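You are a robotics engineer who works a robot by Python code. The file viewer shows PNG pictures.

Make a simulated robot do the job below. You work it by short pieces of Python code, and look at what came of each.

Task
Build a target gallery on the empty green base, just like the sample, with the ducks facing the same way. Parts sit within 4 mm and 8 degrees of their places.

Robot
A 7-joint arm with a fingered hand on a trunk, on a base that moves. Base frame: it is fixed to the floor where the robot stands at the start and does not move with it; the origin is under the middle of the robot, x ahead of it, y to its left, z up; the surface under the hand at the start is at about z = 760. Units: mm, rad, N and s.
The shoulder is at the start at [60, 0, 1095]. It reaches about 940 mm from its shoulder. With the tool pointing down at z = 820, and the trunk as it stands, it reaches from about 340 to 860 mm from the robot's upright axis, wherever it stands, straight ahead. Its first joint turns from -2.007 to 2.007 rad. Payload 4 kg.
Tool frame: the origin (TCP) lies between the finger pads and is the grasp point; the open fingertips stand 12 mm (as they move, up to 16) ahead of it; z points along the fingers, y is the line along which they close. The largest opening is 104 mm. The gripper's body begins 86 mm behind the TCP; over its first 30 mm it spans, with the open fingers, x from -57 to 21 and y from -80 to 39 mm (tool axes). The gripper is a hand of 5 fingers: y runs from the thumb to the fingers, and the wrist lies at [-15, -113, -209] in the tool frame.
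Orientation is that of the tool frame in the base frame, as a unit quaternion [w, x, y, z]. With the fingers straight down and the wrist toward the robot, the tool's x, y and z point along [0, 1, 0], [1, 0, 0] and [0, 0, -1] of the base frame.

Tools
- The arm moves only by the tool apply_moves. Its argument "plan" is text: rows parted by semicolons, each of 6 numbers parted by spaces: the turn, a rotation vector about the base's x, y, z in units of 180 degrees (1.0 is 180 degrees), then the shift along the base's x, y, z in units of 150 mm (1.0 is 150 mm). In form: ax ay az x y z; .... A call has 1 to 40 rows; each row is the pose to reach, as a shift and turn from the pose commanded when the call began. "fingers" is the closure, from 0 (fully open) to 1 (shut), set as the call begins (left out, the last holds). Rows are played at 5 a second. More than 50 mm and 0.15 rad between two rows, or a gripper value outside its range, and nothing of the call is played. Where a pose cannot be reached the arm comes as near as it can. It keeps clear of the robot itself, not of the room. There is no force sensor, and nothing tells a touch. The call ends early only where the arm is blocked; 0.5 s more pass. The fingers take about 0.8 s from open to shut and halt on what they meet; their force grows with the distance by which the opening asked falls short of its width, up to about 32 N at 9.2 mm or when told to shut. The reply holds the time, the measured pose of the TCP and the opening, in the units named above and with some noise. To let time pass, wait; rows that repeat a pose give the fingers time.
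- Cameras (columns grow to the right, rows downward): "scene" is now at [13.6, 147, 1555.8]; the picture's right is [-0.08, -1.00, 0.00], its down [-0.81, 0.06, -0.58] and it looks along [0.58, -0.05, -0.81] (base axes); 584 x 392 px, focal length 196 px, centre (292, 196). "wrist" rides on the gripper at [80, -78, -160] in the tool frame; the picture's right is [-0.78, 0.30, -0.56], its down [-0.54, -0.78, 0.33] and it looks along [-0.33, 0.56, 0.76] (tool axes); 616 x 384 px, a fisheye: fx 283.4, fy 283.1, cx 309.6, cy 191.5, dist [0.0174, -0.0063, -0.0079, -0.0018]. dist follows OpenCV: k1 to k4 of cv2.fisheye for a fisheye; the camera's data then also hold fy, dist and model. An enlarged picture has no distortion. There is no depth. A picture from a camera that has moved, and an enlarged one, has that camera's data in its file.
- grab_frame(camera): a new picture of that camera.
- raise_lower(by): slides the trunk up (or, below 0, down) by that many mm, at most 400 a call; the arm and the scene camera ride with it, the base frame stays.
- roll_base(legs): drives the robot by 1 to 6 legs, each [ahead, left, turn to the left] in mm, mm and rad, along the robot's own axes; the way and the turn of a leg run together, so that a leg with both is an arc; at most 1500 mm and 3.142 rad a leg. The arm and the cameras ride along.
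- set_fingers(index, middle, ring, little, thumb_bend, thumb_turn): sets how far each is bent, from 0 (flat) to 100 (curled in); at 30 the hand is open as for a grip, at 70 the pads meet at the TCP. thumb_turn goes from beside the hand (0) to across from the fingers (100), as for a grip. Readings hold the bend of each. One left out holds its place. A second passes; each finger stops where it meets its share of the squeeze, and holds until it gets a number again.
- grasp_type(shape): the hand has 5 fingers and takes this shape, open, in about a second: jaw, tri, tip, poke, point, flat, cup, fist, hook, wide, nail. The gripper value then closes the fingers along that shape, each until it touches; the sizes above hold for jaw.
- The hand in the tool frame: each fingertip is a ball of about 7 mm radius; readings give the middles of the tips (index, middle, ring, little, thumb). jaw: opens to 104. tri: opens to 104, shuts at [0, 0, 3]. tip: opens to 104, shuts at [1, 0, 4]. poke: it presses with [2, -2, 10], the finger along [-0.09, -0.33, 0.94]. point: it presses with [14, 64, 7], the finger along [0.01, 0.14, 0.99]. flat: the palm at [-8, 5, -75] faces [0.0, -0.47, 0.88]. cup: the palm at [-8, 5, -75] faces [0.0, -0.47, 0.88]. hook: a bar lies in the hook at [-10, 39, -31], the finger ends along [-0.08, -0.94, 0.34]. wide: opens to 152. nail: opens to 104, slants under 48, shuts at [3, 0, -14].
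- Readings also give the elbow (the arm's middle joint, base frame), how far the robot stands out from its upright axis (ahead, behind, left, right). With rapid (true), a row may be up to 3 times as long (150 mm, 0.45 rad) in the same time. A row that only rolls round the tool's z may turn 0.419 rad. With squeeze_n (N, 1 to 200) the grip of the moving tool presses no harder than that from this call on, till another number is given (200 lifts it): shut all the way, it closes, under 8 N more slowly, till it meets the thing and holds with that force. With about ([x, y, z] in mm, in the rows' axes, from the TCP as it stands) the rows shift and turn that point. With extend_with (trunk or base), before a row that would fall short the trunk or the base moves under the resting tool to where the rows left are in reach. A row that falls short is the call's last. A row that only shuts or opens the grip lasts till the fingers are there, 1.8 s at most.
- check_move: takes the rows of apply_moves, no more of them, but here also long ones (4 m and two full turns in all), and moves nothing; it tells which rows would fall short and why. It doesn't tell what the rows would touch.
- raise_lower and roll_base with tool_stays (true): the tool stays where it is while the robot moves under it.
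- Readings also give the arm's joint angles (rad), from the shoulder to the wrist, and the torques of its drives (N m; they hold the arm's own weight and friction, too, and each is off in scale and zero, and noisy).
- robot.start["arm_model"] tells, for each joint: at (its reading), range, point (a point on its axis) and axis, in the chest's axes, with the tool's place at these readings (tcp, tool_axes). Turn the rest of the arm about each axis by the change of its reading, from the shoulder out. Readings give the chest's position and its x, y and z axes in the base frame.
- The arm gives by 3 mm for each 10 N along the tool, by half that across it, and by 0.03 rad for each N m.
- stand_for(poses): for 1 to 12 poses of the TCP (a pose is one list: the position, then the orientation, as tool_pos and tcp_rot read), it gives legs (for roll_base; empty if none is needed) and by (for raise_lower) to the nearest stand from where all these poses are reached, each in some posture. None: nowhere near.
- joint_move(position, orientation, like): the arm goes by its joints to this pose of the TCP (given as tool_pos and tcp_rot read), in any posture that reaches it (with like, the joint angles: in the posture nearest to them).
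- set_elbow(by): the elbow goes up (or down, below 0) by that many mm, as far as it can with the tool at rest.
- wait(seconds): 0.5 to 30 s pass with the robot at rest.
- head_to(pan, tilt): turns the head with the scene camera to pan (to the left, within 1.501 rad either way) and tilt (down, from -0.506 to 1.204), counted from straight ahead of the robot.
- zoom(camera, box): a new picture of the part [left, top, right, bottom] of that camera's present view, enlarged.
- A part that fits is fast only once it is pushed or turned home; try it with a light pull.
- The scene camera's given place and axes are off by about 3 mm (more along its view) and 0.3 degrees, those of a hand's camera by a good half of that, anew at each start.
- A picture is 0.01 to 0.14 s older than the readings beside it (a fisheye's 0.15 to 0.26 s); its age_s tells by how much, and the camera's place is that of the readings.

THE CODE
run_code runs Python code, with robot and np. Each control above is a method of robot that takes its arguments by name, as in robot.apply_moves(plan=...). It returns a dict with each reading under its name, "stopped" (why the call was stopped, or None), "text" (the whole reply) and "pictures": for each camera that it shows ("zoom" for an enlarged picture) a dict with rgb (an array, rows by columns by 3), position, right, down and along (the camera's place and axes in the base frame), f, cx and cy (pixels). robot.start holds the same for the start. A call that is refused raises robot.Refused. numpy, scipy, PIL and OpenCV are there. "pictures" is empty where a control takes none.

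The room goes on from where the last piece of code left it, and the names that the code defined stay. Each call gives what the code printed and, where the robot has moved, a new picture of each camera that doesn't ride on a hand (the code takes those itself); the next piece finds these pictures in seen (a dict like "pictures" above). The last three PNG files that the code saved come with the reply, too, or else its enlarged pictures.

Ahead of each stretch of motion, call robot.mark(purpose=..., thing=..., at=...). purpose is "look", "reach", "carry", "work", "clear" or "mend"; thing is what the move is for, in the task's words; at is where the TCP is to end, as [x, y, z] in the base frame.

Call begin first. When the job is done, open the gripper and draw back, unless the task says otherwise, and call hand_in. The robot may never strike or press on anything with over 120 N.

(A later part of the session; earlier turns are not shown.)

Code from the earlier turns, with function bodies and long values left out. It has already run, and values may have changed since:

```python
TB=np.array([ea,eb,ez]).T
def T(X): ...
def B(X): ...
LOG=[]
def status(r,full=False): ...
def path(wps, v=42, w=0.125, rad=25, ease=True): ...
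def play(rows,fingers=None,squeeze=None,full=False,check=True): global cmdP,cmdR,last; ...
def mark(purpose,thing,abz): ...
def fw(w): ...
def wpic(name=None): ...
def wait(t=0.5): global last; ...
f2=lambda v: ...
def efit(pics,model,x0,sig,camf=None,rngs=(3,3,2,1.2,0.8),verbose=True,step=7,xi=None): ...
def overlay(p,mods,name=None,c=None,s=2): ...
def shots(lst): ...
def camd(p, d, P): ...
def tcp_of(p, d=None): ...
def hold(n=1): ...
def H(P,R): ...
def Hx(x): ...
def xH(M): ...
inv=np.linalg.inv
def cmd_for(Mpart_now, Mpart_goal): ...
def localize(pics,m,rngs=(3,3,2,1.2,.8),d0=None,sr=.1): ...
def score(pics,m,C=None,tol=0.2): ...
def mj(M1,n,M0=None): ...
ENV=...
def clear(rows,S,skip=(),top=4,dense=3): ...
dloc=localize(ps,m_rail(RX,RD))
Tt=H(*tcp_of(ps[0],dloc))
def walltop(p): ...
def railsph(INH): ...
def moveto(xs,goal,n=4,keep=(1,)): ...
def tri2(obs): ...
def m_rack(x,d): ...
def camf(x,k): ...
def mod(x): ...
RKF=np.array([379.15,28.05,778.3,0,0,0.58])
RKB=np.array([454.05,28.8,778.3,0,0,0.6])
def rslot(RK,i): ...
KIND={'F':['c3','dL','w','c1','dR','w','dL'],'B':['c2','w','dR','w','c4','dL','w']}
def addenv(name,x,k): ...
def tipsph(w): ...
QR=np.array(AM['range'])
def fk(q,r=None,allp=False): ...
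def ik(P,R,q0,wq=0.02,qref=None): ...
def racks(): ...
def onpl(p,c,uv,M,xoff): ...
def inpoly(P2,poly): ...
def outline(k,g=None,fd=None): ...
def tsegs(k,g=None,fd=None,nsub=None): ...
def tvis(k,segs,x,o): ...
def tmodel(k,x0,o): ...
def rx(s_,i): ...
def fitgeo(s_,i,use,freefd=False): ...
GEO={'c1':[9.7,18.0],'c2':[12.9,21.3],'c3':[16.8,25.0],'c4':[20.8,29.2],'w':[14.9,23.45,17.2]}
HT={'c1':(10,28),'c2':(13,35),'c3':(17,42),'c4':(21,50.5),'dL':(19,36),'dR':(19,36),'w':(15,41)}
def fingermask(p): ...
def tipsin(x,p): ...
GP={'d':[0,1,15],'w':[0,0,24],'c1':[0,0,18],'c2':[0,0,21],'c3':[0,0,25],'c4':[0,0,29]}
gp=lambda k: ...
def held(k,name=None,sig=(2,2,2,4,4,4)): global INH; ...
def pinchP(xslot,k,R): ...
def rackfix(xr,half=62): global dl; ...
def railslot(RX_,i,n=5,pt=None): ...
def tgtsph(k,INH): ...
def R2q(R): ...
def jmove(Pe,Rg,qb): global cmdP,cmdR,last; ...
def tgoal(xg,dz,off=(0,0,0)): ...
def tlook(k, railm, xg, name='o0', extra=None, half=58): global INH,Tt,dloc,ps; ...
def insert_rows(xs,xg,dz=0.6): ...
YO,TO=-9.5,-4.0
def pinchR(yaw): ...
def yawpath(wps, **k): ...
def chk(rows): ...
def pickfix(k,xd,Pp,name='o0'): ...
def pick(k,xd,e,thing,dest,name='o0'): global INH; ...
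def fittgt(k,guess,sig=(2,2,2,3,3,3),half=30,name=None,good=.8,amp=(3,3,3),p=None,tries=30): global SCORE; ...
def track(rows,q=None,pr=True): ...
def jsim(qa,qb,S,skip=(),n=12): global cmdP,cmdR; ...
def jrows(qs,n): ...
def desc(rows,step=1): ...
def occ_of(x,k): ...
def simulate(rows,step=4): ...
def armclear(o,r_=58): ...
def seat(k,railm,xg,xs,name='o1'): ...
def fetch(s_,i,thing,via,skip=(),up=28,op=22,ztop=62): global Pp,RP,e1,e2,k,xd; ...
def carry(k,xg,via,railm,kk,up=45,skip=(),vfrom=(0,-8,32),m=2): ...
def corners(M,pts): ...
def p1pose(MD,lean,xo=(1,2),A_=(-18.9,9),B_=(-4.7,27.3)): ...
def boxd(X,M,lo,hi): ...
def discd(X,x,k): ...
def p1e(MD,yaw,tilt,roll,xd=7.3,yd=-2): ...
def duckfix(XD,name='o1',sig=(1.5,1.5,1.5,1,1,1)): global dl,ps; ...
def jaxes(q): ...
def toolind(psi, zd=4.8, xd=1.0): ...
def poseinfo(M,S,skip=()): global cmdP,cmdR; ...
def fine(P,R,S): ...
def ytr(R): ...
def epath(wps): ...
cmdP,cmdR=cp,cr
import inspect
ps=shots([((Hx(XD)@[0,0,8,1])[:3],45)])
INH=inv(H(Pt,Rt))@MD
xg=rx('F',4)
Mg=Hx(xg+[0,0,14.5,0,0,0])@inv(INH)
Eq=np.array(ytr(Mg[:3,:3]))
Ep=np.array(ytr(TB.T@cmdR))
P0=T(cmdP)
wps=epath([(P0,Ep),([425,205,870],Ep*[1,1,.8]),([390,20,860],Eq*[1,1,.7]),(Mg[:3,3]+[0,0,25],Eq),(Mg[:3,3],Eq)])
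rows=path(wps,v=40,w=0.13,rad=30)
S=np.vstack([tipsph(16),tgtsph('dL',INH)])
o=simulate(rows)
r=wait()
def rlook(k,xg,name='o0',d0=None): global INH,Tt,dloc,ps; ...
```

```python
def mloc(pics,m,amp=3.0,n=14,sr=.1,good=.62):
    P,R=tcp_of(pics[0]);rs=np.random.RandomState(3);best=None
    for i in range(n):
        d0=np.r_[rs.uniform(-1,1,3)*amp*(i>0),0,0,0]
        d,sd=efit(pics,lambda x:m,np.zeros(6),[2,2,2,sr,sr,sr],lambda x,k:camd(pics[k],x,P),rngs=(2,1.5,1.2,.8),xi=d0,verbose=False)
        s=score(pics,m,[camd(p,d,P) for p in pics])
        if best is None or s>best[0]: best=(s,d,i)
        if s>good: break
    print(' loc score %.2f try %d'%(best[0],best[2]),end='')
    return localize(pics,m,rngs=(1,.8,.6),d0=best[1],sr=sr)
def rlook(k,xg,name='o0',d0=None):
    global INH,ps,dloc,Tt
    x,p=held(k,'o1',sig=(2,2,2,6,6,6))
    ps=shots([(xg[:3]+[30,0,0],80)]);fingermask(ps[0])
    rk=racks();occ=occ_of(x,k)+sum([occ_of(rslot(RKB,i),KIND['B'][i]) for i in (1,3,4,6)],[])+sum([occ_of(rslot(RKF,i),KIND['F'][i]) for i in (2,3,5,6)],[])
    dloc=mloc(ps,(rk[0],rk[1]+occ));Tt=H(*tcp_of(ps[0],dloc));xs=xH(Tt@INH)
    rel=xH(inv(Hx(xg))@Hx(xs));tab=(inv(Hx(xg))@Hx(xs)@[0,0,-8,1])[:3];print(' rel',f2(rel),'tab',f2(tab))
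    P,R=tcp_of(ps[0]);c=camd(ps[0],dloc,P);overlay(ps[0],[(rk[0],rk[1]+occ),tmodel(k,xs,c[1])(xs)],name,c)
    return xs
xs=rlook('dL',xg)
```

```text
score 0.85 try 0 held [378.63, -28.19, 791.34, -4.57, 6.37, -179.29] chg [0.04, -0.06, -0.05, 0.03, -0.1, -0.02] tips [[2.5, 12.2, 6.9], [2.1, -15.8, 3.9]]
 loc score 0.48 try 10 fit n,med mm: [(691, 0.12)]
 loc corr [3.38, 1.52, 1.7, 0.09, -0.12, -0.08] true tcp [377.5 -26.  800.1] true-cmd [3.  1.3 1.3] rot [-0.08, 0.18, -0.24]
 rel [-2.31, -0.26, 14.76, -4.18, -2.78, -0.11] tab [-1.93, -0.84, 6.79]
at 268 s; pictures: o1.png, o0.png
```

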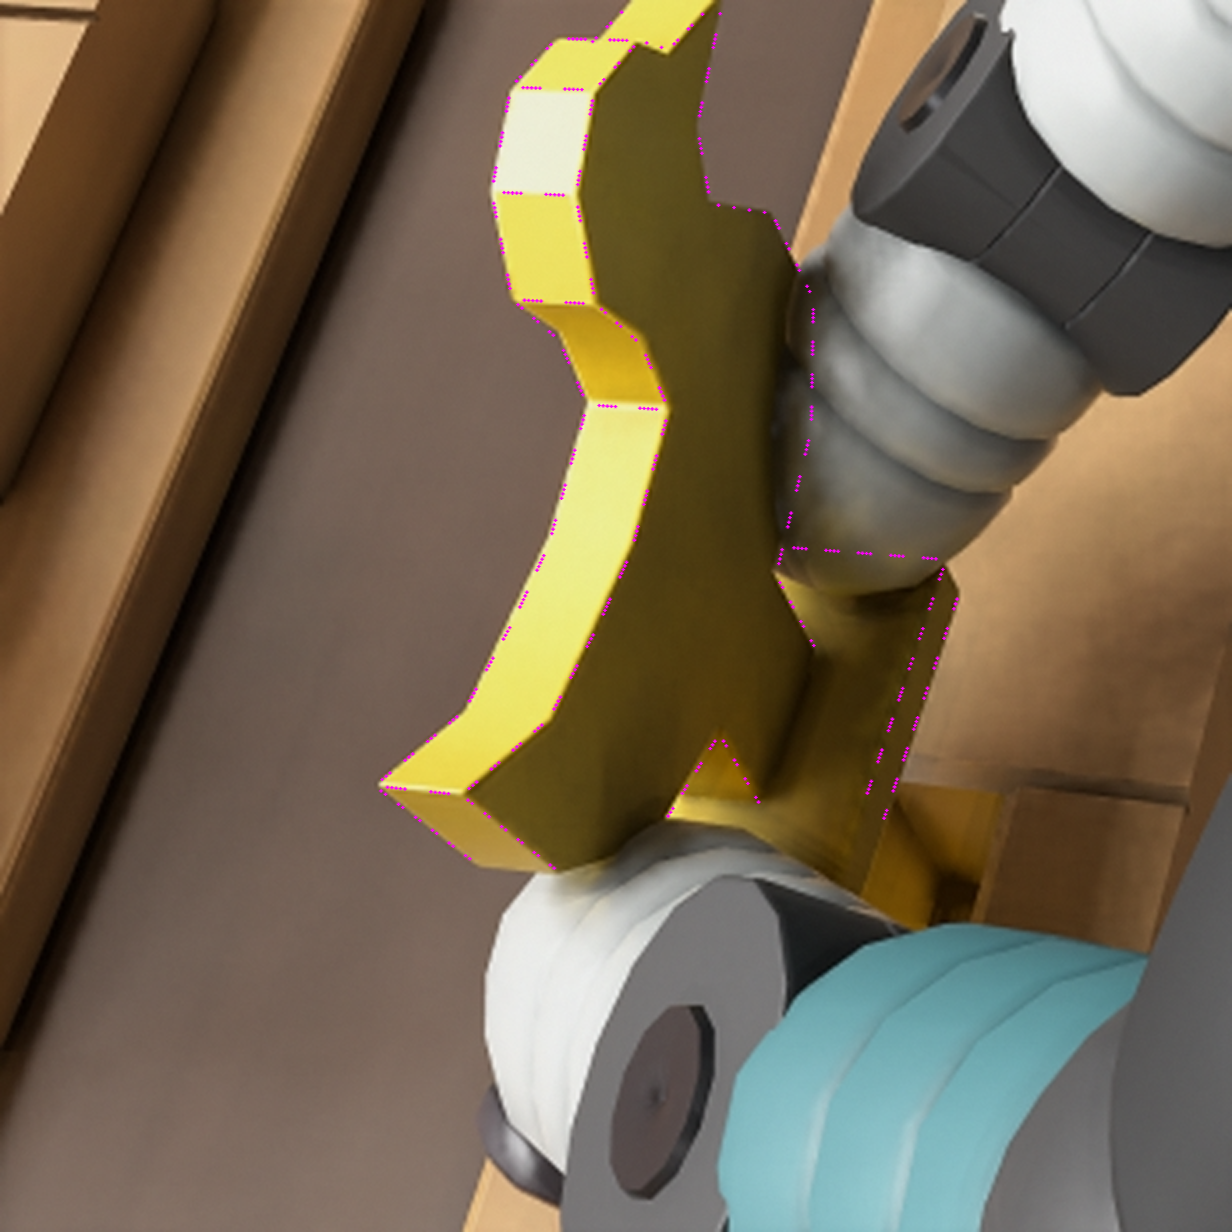

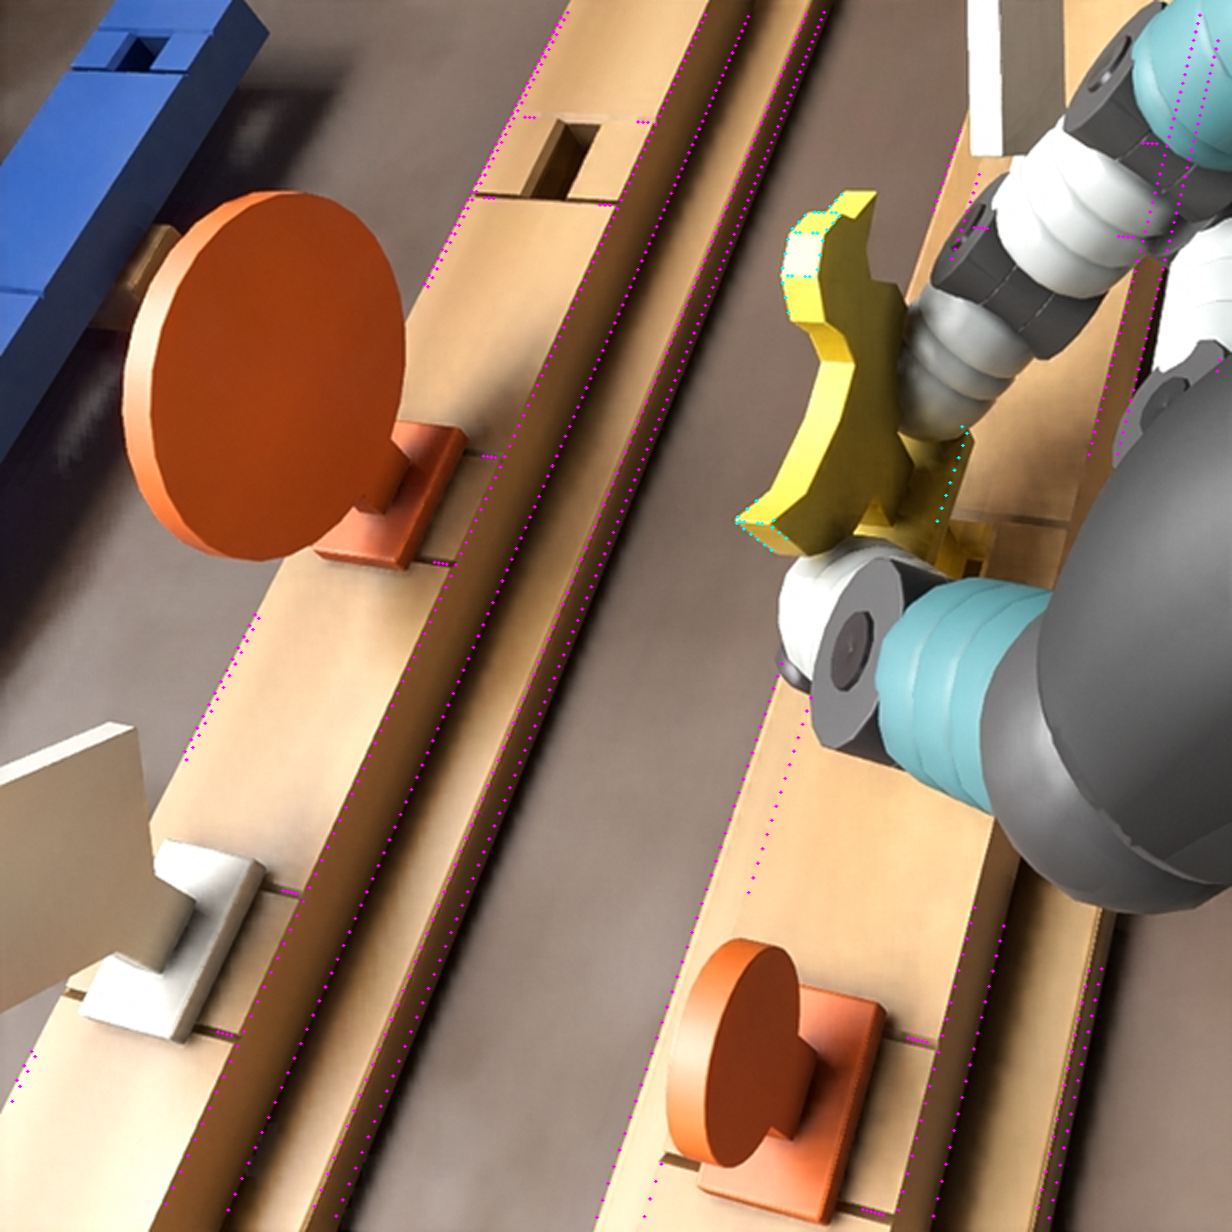

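```python
M1=cmd_for(Hx(xs),Hx(xg+[0,0,11.0,0,0,0]));print(M1[:3,3],ytr(M1[:3,:3]))
rows=mj(M1,4)
clear(rows,tipsph(16),top=5)
r=play(rows);r=wait();status(r,True)
xs=rlook('dL',xg)
```

```text
[371.9 -27.2 794.7] [-91.2  -4.2  55. ]
 clearance [('rackF', (6.3, 3.7, [0, -15, 3])), ('F5', (6.7, 0.0, [1, 29, -9])), ('table', (15.6, 3.7, [-45, 18, -43])), ('F3', (16.8, 0.0, [0, -24, -17])), ('rackB', (50.6, 0.0, [0, 15, 4]))]
t 268.9 pos [372.5 -27.6 795.2] off [ 0.6 -0.4  0.5] rot off [-0.14, 0.1, -0.2] w 16.0 stopped None
t 269.4 pos [372.2 -27.7 795.4] off [ 0.3 -0.5  0.7] rot off [0.17, 0.15, -0.3] w 16.0 stopped None
 tips [[0.9, 13.3, 2.8], [-7.1, -2.9, -55.1], [-24.6, -5.3, -61.4], [-37.1, -6.9, -66.7], [-0.1, -14.9, 2.8]] bend [66.0, 98.0, 100.0, 100.0, 64.0, 100.0] 
 q [0.148, 1.295, -0.405, 2.288, 0.281, -1.379, 1.655] tq [0.17, -15.72, -3.8, 2.0, 0.69, -1.02, 0.0] elbow [ 361.3  179.5 1190.7]
 score 0.89 try 0 held [378.82, -29.35, 788.73, 0.16, -0.2, -179.42] chg [0.13, -0.18, -0.11, 0.04, -0.31, -0.01] tips [[2.7, 12.1, 6.9], [2.2, -16.0, 4.1]]
 loc score 0.40 try 12 fit n,med mm: [(657, 0.15)]
 loc corr [0.47, 1.88, 0.87, 0.04, -0.01, 0.06] true tcp [374.3 -26.2 796.5] true-cmd [2.4 1.1 1.8] rot [0.05, 0.08, -0.19]
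 rel [0.42, 0.5, 11.3, 0.08, 0.11, 0.06] tab [0.41, 0.51, 3.3]
at 269 s; pictures: scene, o1.png, o0.png
```

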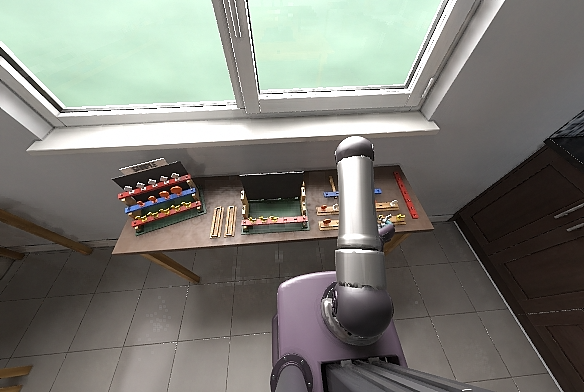

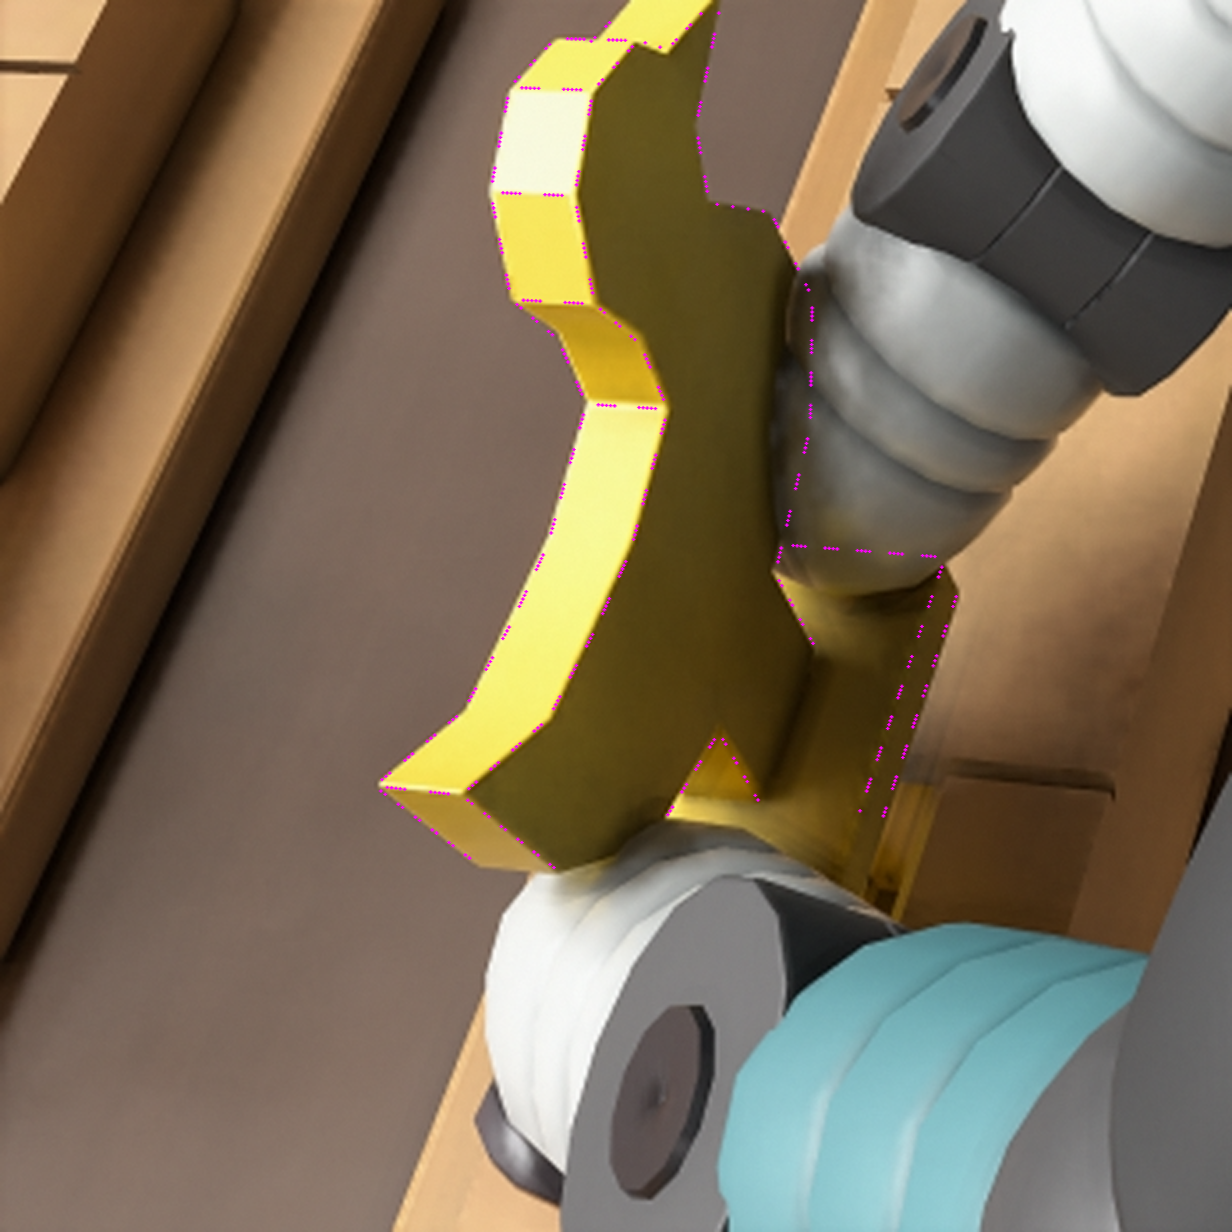

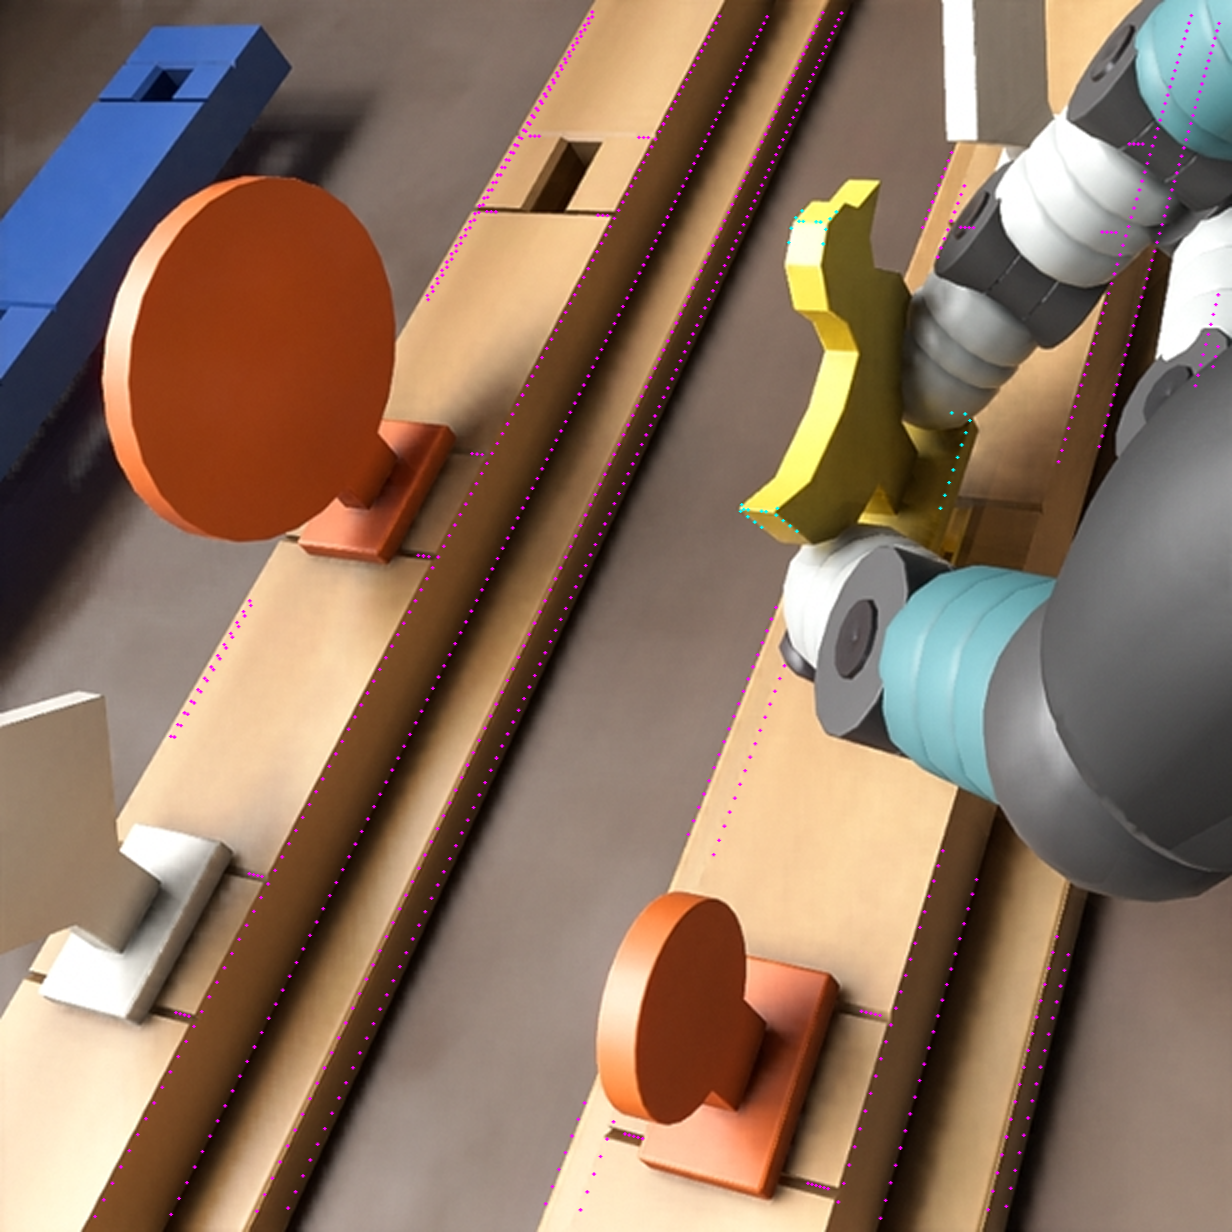

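```python
P1=T(cmdP);R_=cmdR
rows=[(B(P1+[0.3,0.1,-z]),R_) for z in (0.8,2.2,4,5.8,7.2,7.8)]
r=play(rows);r=wait();status(r,True)
xs=rlook('dL',xg)
```

```text
t 271.2 pos [374.1 -27.9 788.1] off [ 1.9 -0.8  1.2] rot off [0.17, 0.15, -0.3] w 13.9 stopped None
t 271.7 pos [374.1 -27.7 788. ] off [ 1.9 -0.6  1.1] rot off [0.17, 0.15, -0.3] w 14.0 stopped None
 tips [[0.3, 10.7, 3.2], [-8.2, -2.3, -55.7], [-25.6, -7.0, -62.7], [-36.7, -6.9, -68.3], [1.0, -12.9, 2.0]] bend [68.0, 99.0, 100.0, 100.0, 65.0, 100.0] 
 q [0.152, 1.319, -0.393, 2.272, 0.293, -1.388, 1.651] tq [-0.08, -15.7, -3.54, 1.92, 0.3, -0.86, -0.03] elbow [ 363.9  176.4 1183.3]
 score 0.81 try 29 held [378.72, -28.97, 780.74, -9.42, 11.72, -171.05] chg [0.94, -0.16, -0.12, -9.59, 12.04, 8.3] tips [[5.4, 7.8, 6.9], [1.8, -15.3, 3.4]]
 loc score 0.40 try 0 fit n,med mm: [(671, 0.2)]
 loc corr [1.24, 2.01, 1.15, 0.11, -0.04, -0.06] true tcp [374.  -25.5 788.9] true-cmd [1.8 1.7 2. ] rot [0.04, 0.04, -0.24]
 rel [-0.26, 0.01, 3.59, -7.96, -6.19, 7.67] tab [0.68, -1.03, -4.28]
at 272 s; pictures: scene, o1.png, o0.png
```

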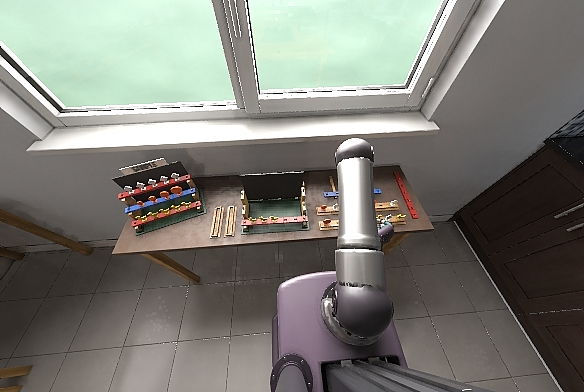

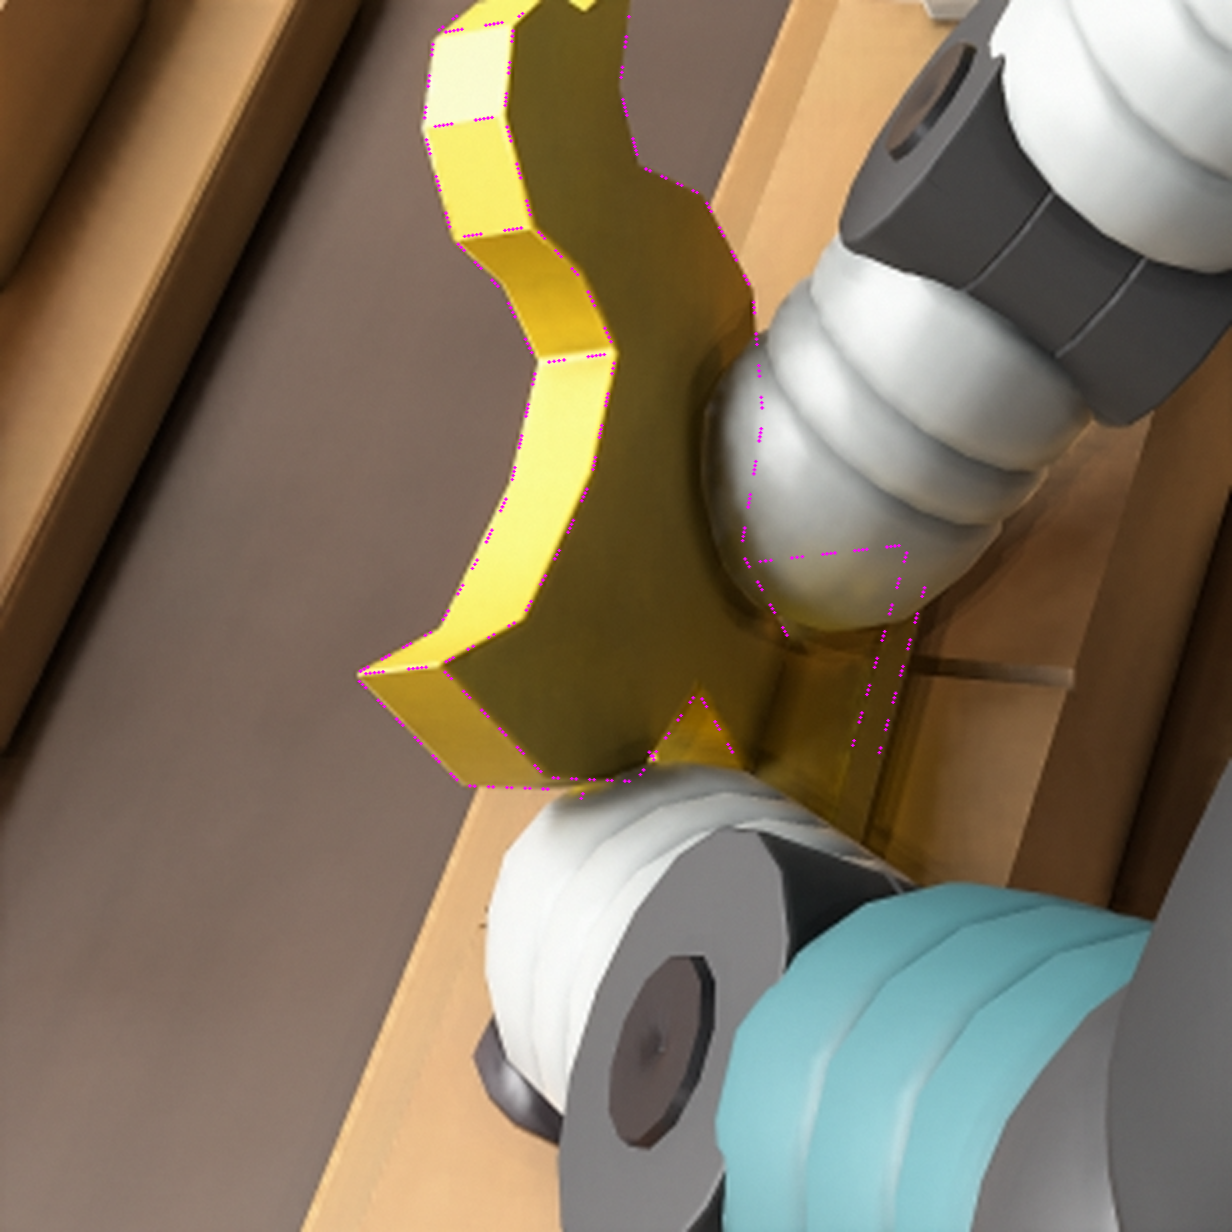

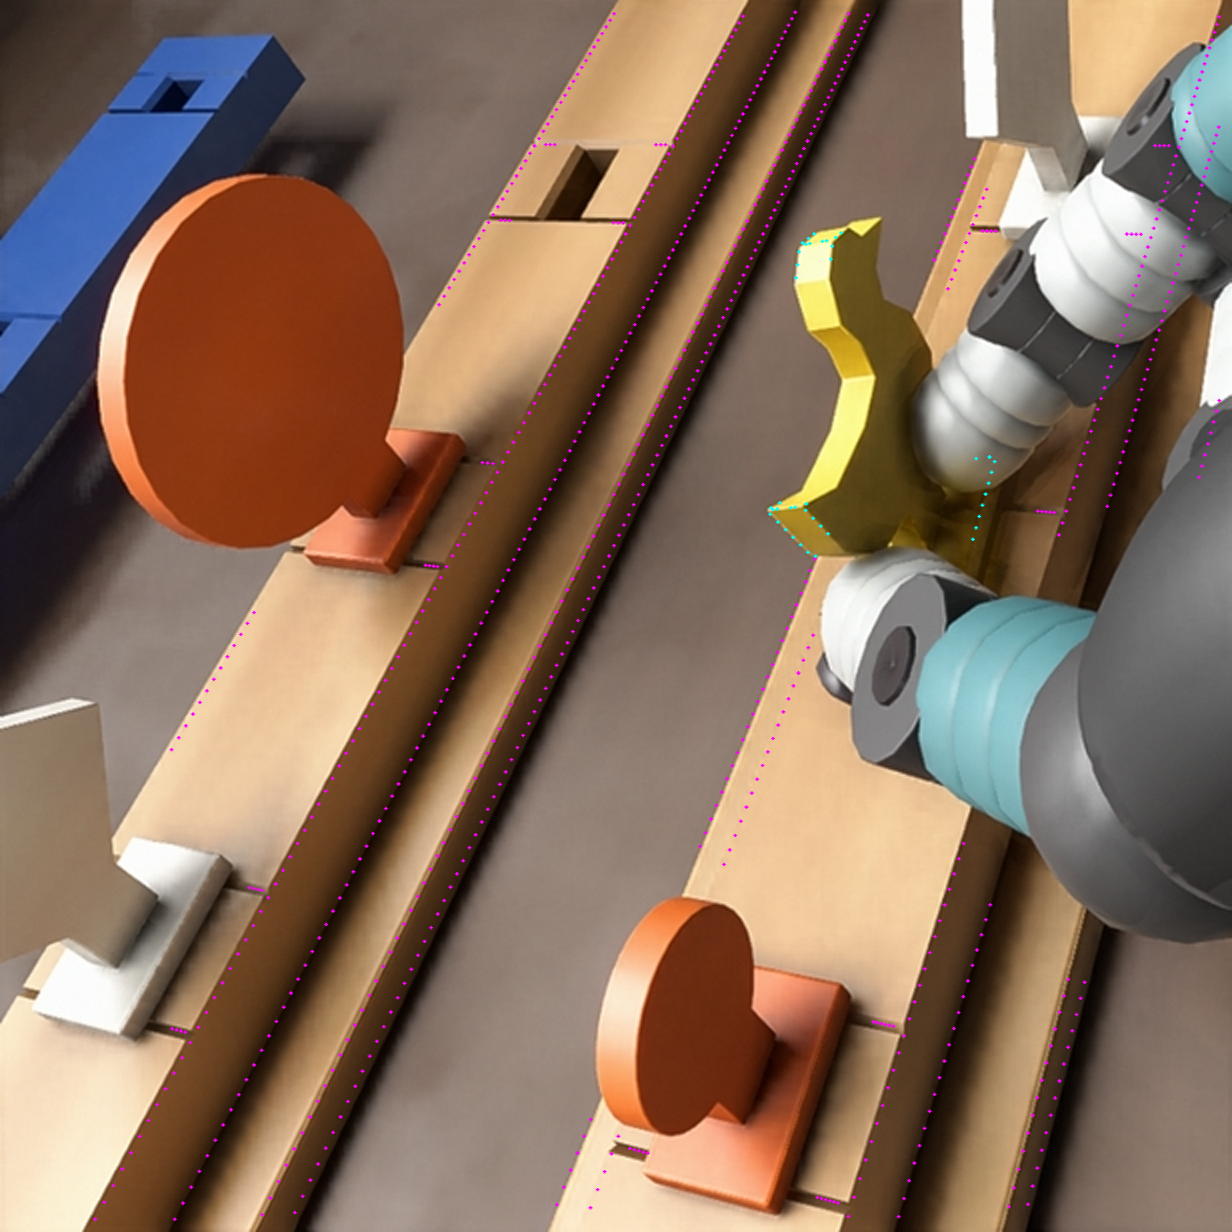

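```python
mark('clear','fallen duck',T(cmdP))
r=play(hold(2),fingers=fw(27));r=wait();status(r,True)
x,sd,p=fittgt('dL',xg+[-1,-2,0,0,0,0],sig=(2,2,2,3,3,4),name='o1');P,R=tcp_of(p);print(f2(x),np.round(tipsin(x,p),1).tolist())
print(f2(xH(inv(Hx(xg))@H(*tcp_of(p,dloc))@inv(H(P,R))@Hx(x))))
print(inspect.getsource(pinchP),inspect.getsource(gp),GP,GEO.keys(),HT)
```

```text
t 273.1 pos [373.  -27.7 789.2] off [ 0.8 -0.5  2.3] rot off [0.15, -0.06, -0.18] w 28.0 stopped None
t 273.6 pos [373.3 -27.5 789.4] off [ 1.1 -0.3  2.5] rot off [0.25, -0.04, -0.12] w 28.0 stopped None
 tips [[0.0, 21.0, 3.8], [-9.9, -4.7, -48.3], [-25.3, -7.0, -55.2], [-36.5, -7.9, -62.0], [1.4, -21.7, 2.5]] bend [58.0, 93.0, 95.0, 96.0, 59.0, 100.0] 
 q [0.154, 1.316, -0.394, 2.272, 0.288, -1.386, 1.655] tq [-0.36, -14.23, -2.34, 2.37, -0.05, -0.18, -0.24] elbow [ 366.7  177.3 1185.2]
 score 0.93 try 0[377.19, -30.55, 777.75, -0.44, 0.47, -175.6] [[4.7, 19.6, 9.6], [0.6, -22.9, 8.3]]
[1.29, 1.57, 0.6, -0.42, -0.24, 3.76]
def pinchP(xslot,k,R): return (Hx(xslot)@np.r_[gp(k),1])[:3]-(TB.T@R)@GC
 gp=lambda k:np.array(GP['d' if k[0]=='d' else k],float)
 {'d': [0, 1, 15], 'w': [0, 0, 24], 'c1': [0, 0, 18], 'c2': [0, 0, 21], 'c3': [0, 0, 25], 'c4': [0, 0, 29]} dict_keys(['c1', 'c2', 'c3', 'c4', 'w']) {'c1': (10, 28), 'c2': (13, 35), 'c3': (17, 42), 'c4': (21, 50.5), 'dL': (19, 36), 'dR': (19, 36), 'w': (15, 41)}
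at 274 s; pictures: scene, o1.png
```

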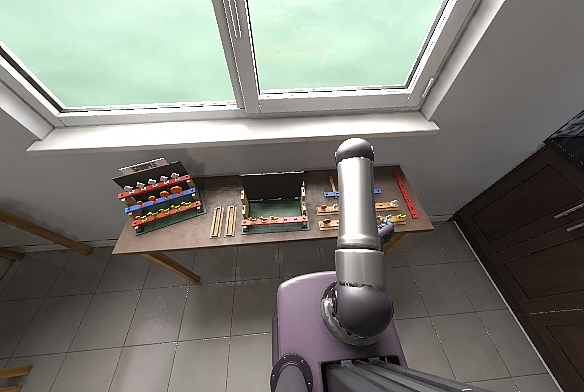

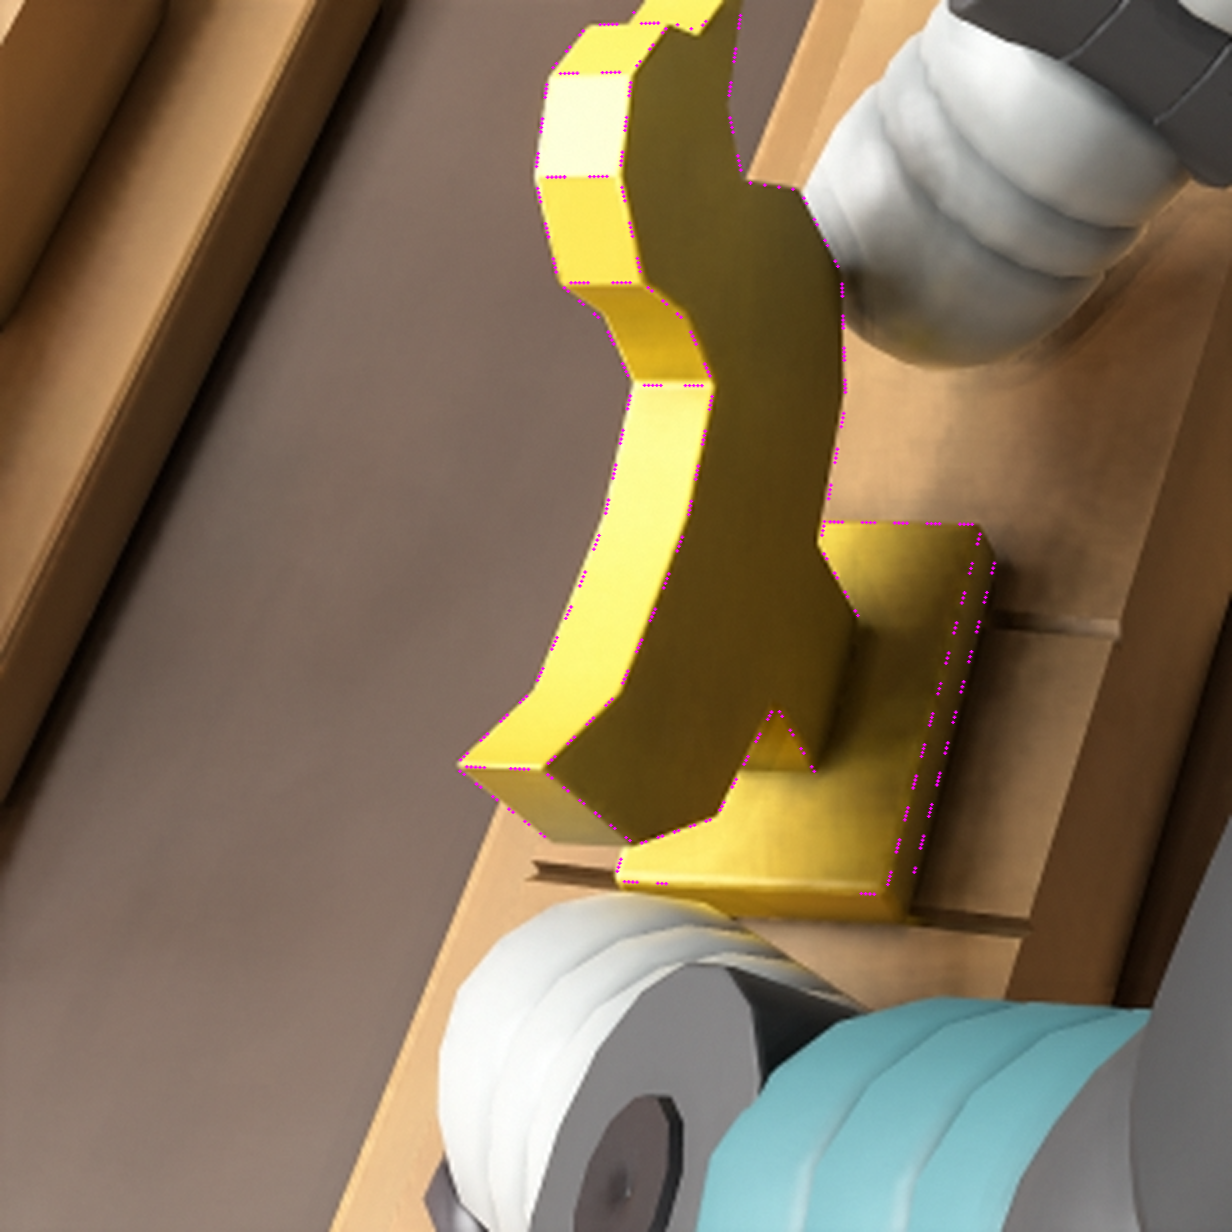

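```python
k='dR';xd=rx('F',4);addenv('F4',xd,k)
RP=pinchR(0.6+1-180);Pp=pinchP(xd,k,RP);print(Pp,ytr(TB.T@RP))
P0=T(cmdP);E0=np.array(ytr(TB.T@cmdR));E1=np.array([0.6+1-180+YO,TO,0])
wps=epath([(P0,E0),(P0+[-20,0,20],E0),(P0+[-18,0,58],[-105,-4,38]),(Pp+[0,0,58],E1),(Pp,E1)])
rows=path(wps,v=42,w=0.14,rad=22)
clear(rows,tipsph(24),top=6);o=simulate(rows);print(len(rows),armclear(o));chk(rows)
for P_,R_ in rows: print(np.round(T(P_)),np.round(ytr(TB.T@R_)))
```

```text
[377.3 -27.1 797.1] [172.1  -4.    0. ]
 clearance [('F4', (-1.5, 0.0, [0, 19, 4])), ('rackF', (2.1, 0.0, [0, -19, 3])), ('F5', (9.9, 0.0, [1, 28, -5])), ('table', (13.4, 0.0, [-42, 6, -42])), ('F3', (16.8, 0.0, [0, -25, -10])), ('B4', (28.8, 18.7, [0, -34, -50]))]
   min [-0.37, 0.8, -0.74, 1.34, 0.27, -1.44, -0.37] max [0.38, 1.31, -0.19, 2.4, 3.06, -0.28, 1.67] end [0.38, 1.09, -0.19, 1.34, 3.06, -1.39, -0.34]
   arm clearance (126, 'sill') joint margin [1.58, 1.11, 1.83, 0.25, -0.2, 0.56, 1.33]
19 126
19 rows: every row is in reach
[361. -27. 798.] [-91.  -4.  55.]
[353. -27. 813.] [-94.  -4.  52.]
[353. -27. 827.] [-98.  -4.  46.]
[354. -27. 840.] [-103.   -4.   40.]
[355. -27. 845.] [-109.   -3.   36.]
[357. -27. 846.] [-116.   -3.   33.]
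[359. -27. 847.] [-123.   -2.   30.]
[361. -27. 848.] [-130.   -2.   27.]
[363. -27. 849.] [-137.   -3.   23.]
[365. -27. 850.] [-144.   -4.   20.]
[367. -27. 850.] [-151.   -3.   17.]
[369. -27. 851.] [-158.   -3.   14.]
[371. -27. 852.] [-165.   -2.   11.]
[373. -27. 853.] [-171.   -2.    8.]
[375. -27. 854.] [-178.   -3.    4.]
[377. -27. 854.] [175.  -4.   1.]
[377. -27. 834.] [172.  -4.   0.]
[377. -27. 809.] [172.  -4.   0.]
[377. -27. 797.] [172.  -4.   0.]
at 274 s; pictures: scene
```

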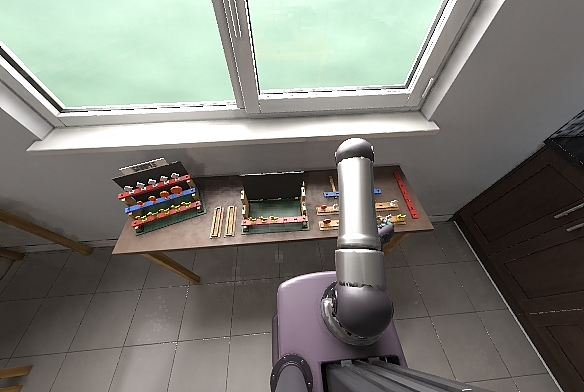

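```python
print(QR)
for P_,R_,r_ in LOG[-75:]:
    e=ytr(TB.T@R_);print(r_['t'],np.round(T(P_)),np.round(e),r_['joint angles'])
print(np.round(o,2))
```

```text
[[-2.   2. ]
 [-0.3  2.7]
 [-2.6  2.6]
 [ 0.   2.7]
 [-2.9  2.9]
 [-2.   2. ]
 [-3.   3. ]]
47.2 [472. 546. 878.] [93. -2.  4.] [0.274, 1.241, 1.157, 1.492, -0.6, 0.714, -0.873]
48.6 [472. 546. 878.] [93. -2.  4.] [0.274, 1.241, 1.157, 1.494, -0.6, 0.714, -0.873]
53.0 [590. 406. 978.] [ 1. -2.  0.] [-0.391, 0.555, -0.059, 1.653, -0.576, 0.337, 0.833]
55.0 [595. 407. 943.] [ 0. -3. -0.] [-0.485, 0.637, -0.178, 1.663, -0.625, 0.234, 0.941]
56.6 [595. 407. 943.] [ 0. -3. -0.] [-0.485, 0.637, -0.18, 1.663, -0.625, 0.234, 0.941]
59.6 [521. 418. 976.] [-0. -1.  0.] [-0.593, 0.438, -0.188, 1.852, -0.707, 0.312, 1.073]
62.7 [592. 406. 931.] [ 1. -3. -0.] [-0.497, 0.651, -0.194, 1.682, -0.665, 0.202, 0.995]
64.3 [592. 406. 931.] [ 1. -3. -0.] [-0.499, 0.651, -0.197, 1.684, -0.665, 0.201, 0.995]
66.1 [592. 406. 943.] [ 1. -3.  0.] [-0.475, 0.623, -0.164, 1.681, -0.654, 0.23, 0.965]
68.3 [592. 406. 943.] [ 1. -3.  0.] [-0.48, 0.623, -0.169, 1.681, -0.654, 0.23, 0.97]
69.9 [593. 406. 950.] [ 1. -3.  0.] [-0.468, 0.611, -0.152, 1.674, -0.648, 0.25, 0.955]
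73.5 [600. 405. 961.] [ 1. -3.  0.] [-0.421, 0.6, -0.101, 1.641, -0.625, 0.29, 0.904]
78.4 [523. 418. 973.] [ 0. -3.  0.] [-0.66, 0.445, -0.271, 1.874, -0.721, 0.258, 1.101]
81.0 [524. 419. 959.] [ 0. -3.  0.] [-0.682, 0.475, -0.304, 1.873, -0.735, 0.232, 1.133]
82.7 [524. 417. 968.] [ 0. -3.  0.] [-0.677, 0.459, -0.29, 1.874, -0.728, 0.246, 1.119]
85.8 [525. 416. 960.] [-0. -3.  0.] [-0.689, 0.478, -0.314, 1.881, -0.745, 0.223, 1.155]
88.1 [527. 417. 942.] [-0. -3.  0.] [-0.723, 0.529, -0.358, 1.876, -0.757, 0.18, 1.192]
90.2 [527. 417. 942.] [-0. -3.  0.] [-0.731, 0.539, -0.368, 1.876, -0.759, 0.171, 1.201]
93.8 [560. 300. 990.] [ 1. -4. 12.] [0.417, 0.464, 0.546, 1.88, -0.405, 0.143, 0.424]
99.6 [654. 280. 797.] [ 1. -0. 14.] [0.293, 1.072, 0.384, 1.475, -0.454, 0.009, 0.307]
102.0 [660. 280. 794.] [ 1. -2. 14.] [0.279, 1.082, 0.368, 1.466, -0.452, -0.024, 0.305]
103.7 [672. 283. 775.] [ 1. -1. 14.] [0.271, 1.15, 0.382, 1.377, -0.457, 0.023, 0.297]
105.5 [671. 284. 774.] [ 1. -1. 14.] [0.267, 1.15, 0.377, 1.382, -0.456, 0.017, 0.298]
108.3 [656. 140. 773.] [ 1. -1. 14.] [0.707, 1.255, 0.672, 1.351, -0.602, 0.168, 0.024]
111.4 [641. 195. 800.] [ 0. -1.  7.] [0.356, 1.014, 0.304, 1.522, -0.485, 0.003, 0.258]
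115.0 [656. 258. 786.] [-0. -1.  2.] [-0.024, 1.026, -0.007, 1.48, -0.33, -0.028, 0.372]
116.5 [657. 258. 771.] [-0. -1.  1.] [-0.04, 1.061, -0.03, 1.463, -0.323, -0.045, 0.374]
117.9 [657. 258. 771.] [-0. -1.  1.] [-0.038, 1.061, -0.026, 1.463, -0.323, -0.042, 0.374]
119.4 [657. 256. 800.] [-0. -1.  1.] [-0.016, 0.995, -0.002, 1.487, -0.332, -0.002, 0.361]
126.3 [394. 402. 837.] [-0. -1.  2.] [-0.475, 0.609, 0.075, 2.281, -2.374, 0.483, 2.873]
129.3 [395. 401. 830.] [ 1. -1.  5.] [-0.286, 0.651, 0.237, 2.288, -2.468, 0.55, 2.883]
131.0 [394. 402. 830.] [-1. -1.  5.] [-0.22, 0.663, 0.333, 2.283, -2.349, 0.595, 2.772]
133.2 [394. 402. 830.] [ 1. -1.  5.] [-0.094, 0.693, 0.456, 2.288, -2.358, 0.639, 2.69]
135.5 [395. 402. 815.] [ 1. -1.  6.] [0.056, 0.812, 0.592, 2.281, -2.424, 0.74, 2.642]
137.2 [395. 401. 811.] [ 1. -1.  8.] [0.133, 0.86, 0.658, 2.286, -2.447, 0.78, 2.616]
139.9 [385. 340. 885.] [-0. -1. -0.] [0.206, 0.476, 0.654, 2.398, -2.159, 0.571, 2.375]
144.2 [378. 138. 826.] [ 1. -3.  0.] [1.243, 0.885, 0.836, 2.4, -2.862, 0.504, 2.047]
146.3 [381. 140. 797.] [ 1. -3.  0.] [1.279, 1.084, 0.862, 2.361, -2.813, 0.609, 1.859]
148.1 [379. 140. 797.] [ 1. -3.  0.] [1.292, 1.089, 0.873, 2.367, -2.805, 0.613, 1.838]
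150.7 [379. 143. 895.] [ 1. -3.  0.] [1.447, 0.724, 1.155, 2.423, -2.351, 0.379, 1.667]
153.0 [382. 138. 798.] [-6. -2.  0.] [1.332, 1.178, 0.953, 2.379, -2.683, 0.761, 1.772]
154.8 [382. 140. 796.] [-6. -2.  0.] [1.312, 1.176, 0.942, 2.377, -2.695, 0.766, 1.794]
156.4 [382. 140. 813.] [-6. -2.  0.] [1.321, 1.112, 0.983, 2.391, -2.628, 0.737, 1.787]
158.3 [382. 140. 895.] [-6. -2.  0.] [1.417, 0.75, 1.18, 2.426, -2.283, 0.504, 1.723]
161.9 [395. 507. 840.] [-12.  -5.   2.] [-0.028, 1.157, 1.084, 2.025, -2.0, 1.417, 2.361]
164.0 [395. 507. 824.] [-10.  -5.   1.] [-0.031, 1.187, 1.059, 2.021, -2.047, 1.398, 2.346]
171.8 [451.  84. 797.] [171.  -4.   0.] [0.159, 1.138, -0.19, 1.216, 0.08, 1.504, 2.965]
173.7 [450.  84. 796.] [171.  -4.   0.] [0.141, 1.141, -0.22, 1.223, 0.105, 1.501, 2.95]
175.5 [450.  84. 816.] [171.  -4.   0.] [0.108, 1.11, -0.283, 1.23, 0.143, 1.536, 2.916]
180.7 [432. 115. 940.] [-45.  -6.   0.] [-0.316, 0.33, -0.452, 2.257, -1.583, 0.328, 2.203]
186.3 [394. 461. 840.] [-9. -7.  0.] [-1.517, 0.902, -0.813, 2.15, 1.073, -0.101, 0.112]
188.4 [395. 461. 825.] [-4. -7.  1.] [-1.307, 0.831, -0.585, 2.169, 0.869, -0.304, 0.169]
196.5 [377. -27. 797.] [171.  -4.   0.] [-0.152, 1.628, -1.349, 1.333, 0.969, 1.733, 2.138]
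198.4 [377. -26. 797.] [171.  -4.   0.] [-0.155, 1.627, -1.349, 1.337, 0.969, 1.733, 2.136]
200.1 [377. -26. 817.] [171.  -4.   0.] [-0.166, 1.592, -1.365, 1.354, 0.939, 1.751, 2.122]
206.3 [392. 418. 842.] [-10.  -9.   2.] [-1.445, 0.869, -0.794, 2.265, 0.576, -0.244, 0.585]
208.4 [392. 419. 826.] [-7. -9.  1.] [-1.374, 0.885, -0.716, 2.262, 0.524, -0.325, 0.597]
213.9 [458. -81. 797.] [-9. -4.  0.] [0.469, 0.951, -0.422, 1.791, -1.162, -0.686, 0.864]
216.8 [456. -78. 797.] [-9. -4.  0.] [0.463, 0.948, -0.421, 1.803, -1.15, -0.682, 0.853]
219.2 [456. -78. 817.] [-9. -4.  0.] [0.456, 0.894, -0.428, 1.829, -1.194, -0.672, 0.888]
223.3 [394. 373. 839.] [-11.  -8.   3.] [-1.04, 0.71, -0.476, 2.346, 0.653, -0.482, 0.298]
227.8 [427. 196. 825.] [ 72. -16. -10.] [0.143, 0.904, -0.436, 1.977, -1.609, -1.269, 0.136]
230.3 [422. 220. 786.] [97. -1.  0.] [-0.096, 1.004, -0.496, 1.747, -1.99, -1.211, 0.335]
231.8 [423. 221. 782.] [97. -1.  0.] [-0.099, 1.005, -0.496, 1.745, -1.986, -1.206, 0.34]
233.4 [423. 221. 782.] [97. -1.  0.] [-0.098, 1.005, -0.494, 1.749, -1.983, -1.203, 0.332]
235.6 [413. 239. 783.] [97. -5. -0.] [-0.082, 1.005, -0.457, 1.78, -1.95, -1.222, 0.29]
248.7 [418. 195. 867.] [68. -4. -4.] [-0.051, 0.721, -0.572, 2.021, -1.763, -1.124, 0.459]
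256.2 [429. 233. 797.] [-162.   -0.  -33.] [-0.394, 1.342, -0.874, 1.321, 0.806, 1.785, 1.984]
258.1 [428. 232. 771.] [-162.   -0.  -33.] [-0.375, 1.389, -0.846, 1.293, 0.827, 1.752, 1.991]
259.8 [428. 232. 771.] [-162.   -0.  -33.] [-0.375, 1.391, -0.846, 1.292, 0.827, 1.752, 1.991]
262.5 [428. 235. 821.] [-162.   -0.  -33.] [-0.408, 1.29, -0.887, 1.347, 0.784, 1.812, 1.979]
267.3 [374. -27. 799.] [-91.  -0.  52.] [0.15, 1.21, -0.433, 2.306, 0.188, -1.25, 1.663]
268.9 [372. -27. 795.] [-91.  -4.  55.] [0.147, 1.295, -0.405, 2.288, 0.281, -1.377, 1.653]
271.2 [372. -27. 787.] [-91.  -4.  55.] [0.154, 1.318, -0.394, 2.272, 0.291, -1.386, 1.653]
273.1 [372. -27. 787.] [-91.  -4.  55.] [0.154, 1.316, -0.394, 2.272, 0.29, -1.386, 1.653]
[[ 0.2  1.3 -0.4  2.3  0.3 -1.4  1.7]
 [ 0.1  1.2 -0.4  2.4  0.3 -1.3  1.6]
 [ 0.1  1.1 -0.4  2.4  0.4 -1.1  1.5]
 [-0.1  0.9 -0.5  2.4  0.6 -0.8  1.4]
 [-0.2  0.9 -0.6  2.3  0.8 -0.6  1.2]
 [-0.3  0.9 -0.7  2.3  1.1 -0.3  1. ]
 [-0.4  0.9 -0.7  2.2  1.9 -0.3  0.3]
 [-0.2  0.8 -0.5  2.1  2.1 -0.5  0. ]
 [-0.1  0.8 -0.4  2.   2.3 -0.7 -0.1]
 [-0.   0.8 -0.4  1.9  2.5 -0.8 -0.2]
 [ 0.1  0.8 -0.3  1.8  2.6 -0.9 -0.3]
 [ 0.1  0.8 -0.3  1.7  2.7 -1.1 -0.3]
 [ 0.2  0.9 -0.2  1.6  2.8 -1.1 -0.4]
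 [ 0.2  0.9 -0.2  1.6  2.9 -1.2 -0.4]
 [ 0.3  0.9 -0.2  1.5  2.9 -1.4 -0.4]
 [ 0.3  1.  -0.2  1.4  3.  -1.4 -0.4]
 [ 0.4  1.  -0.2  1.4  3.  -1.4 -0.3]
 [ 0.4  1.1 -0.2  1.4  3.1 -1.4 -0.3]
 [ 0.4  1.1 -0.2  1.3  3.1 -1.4 -0.3]]
at 274 s; pictures: none, as the robot has not moved
```

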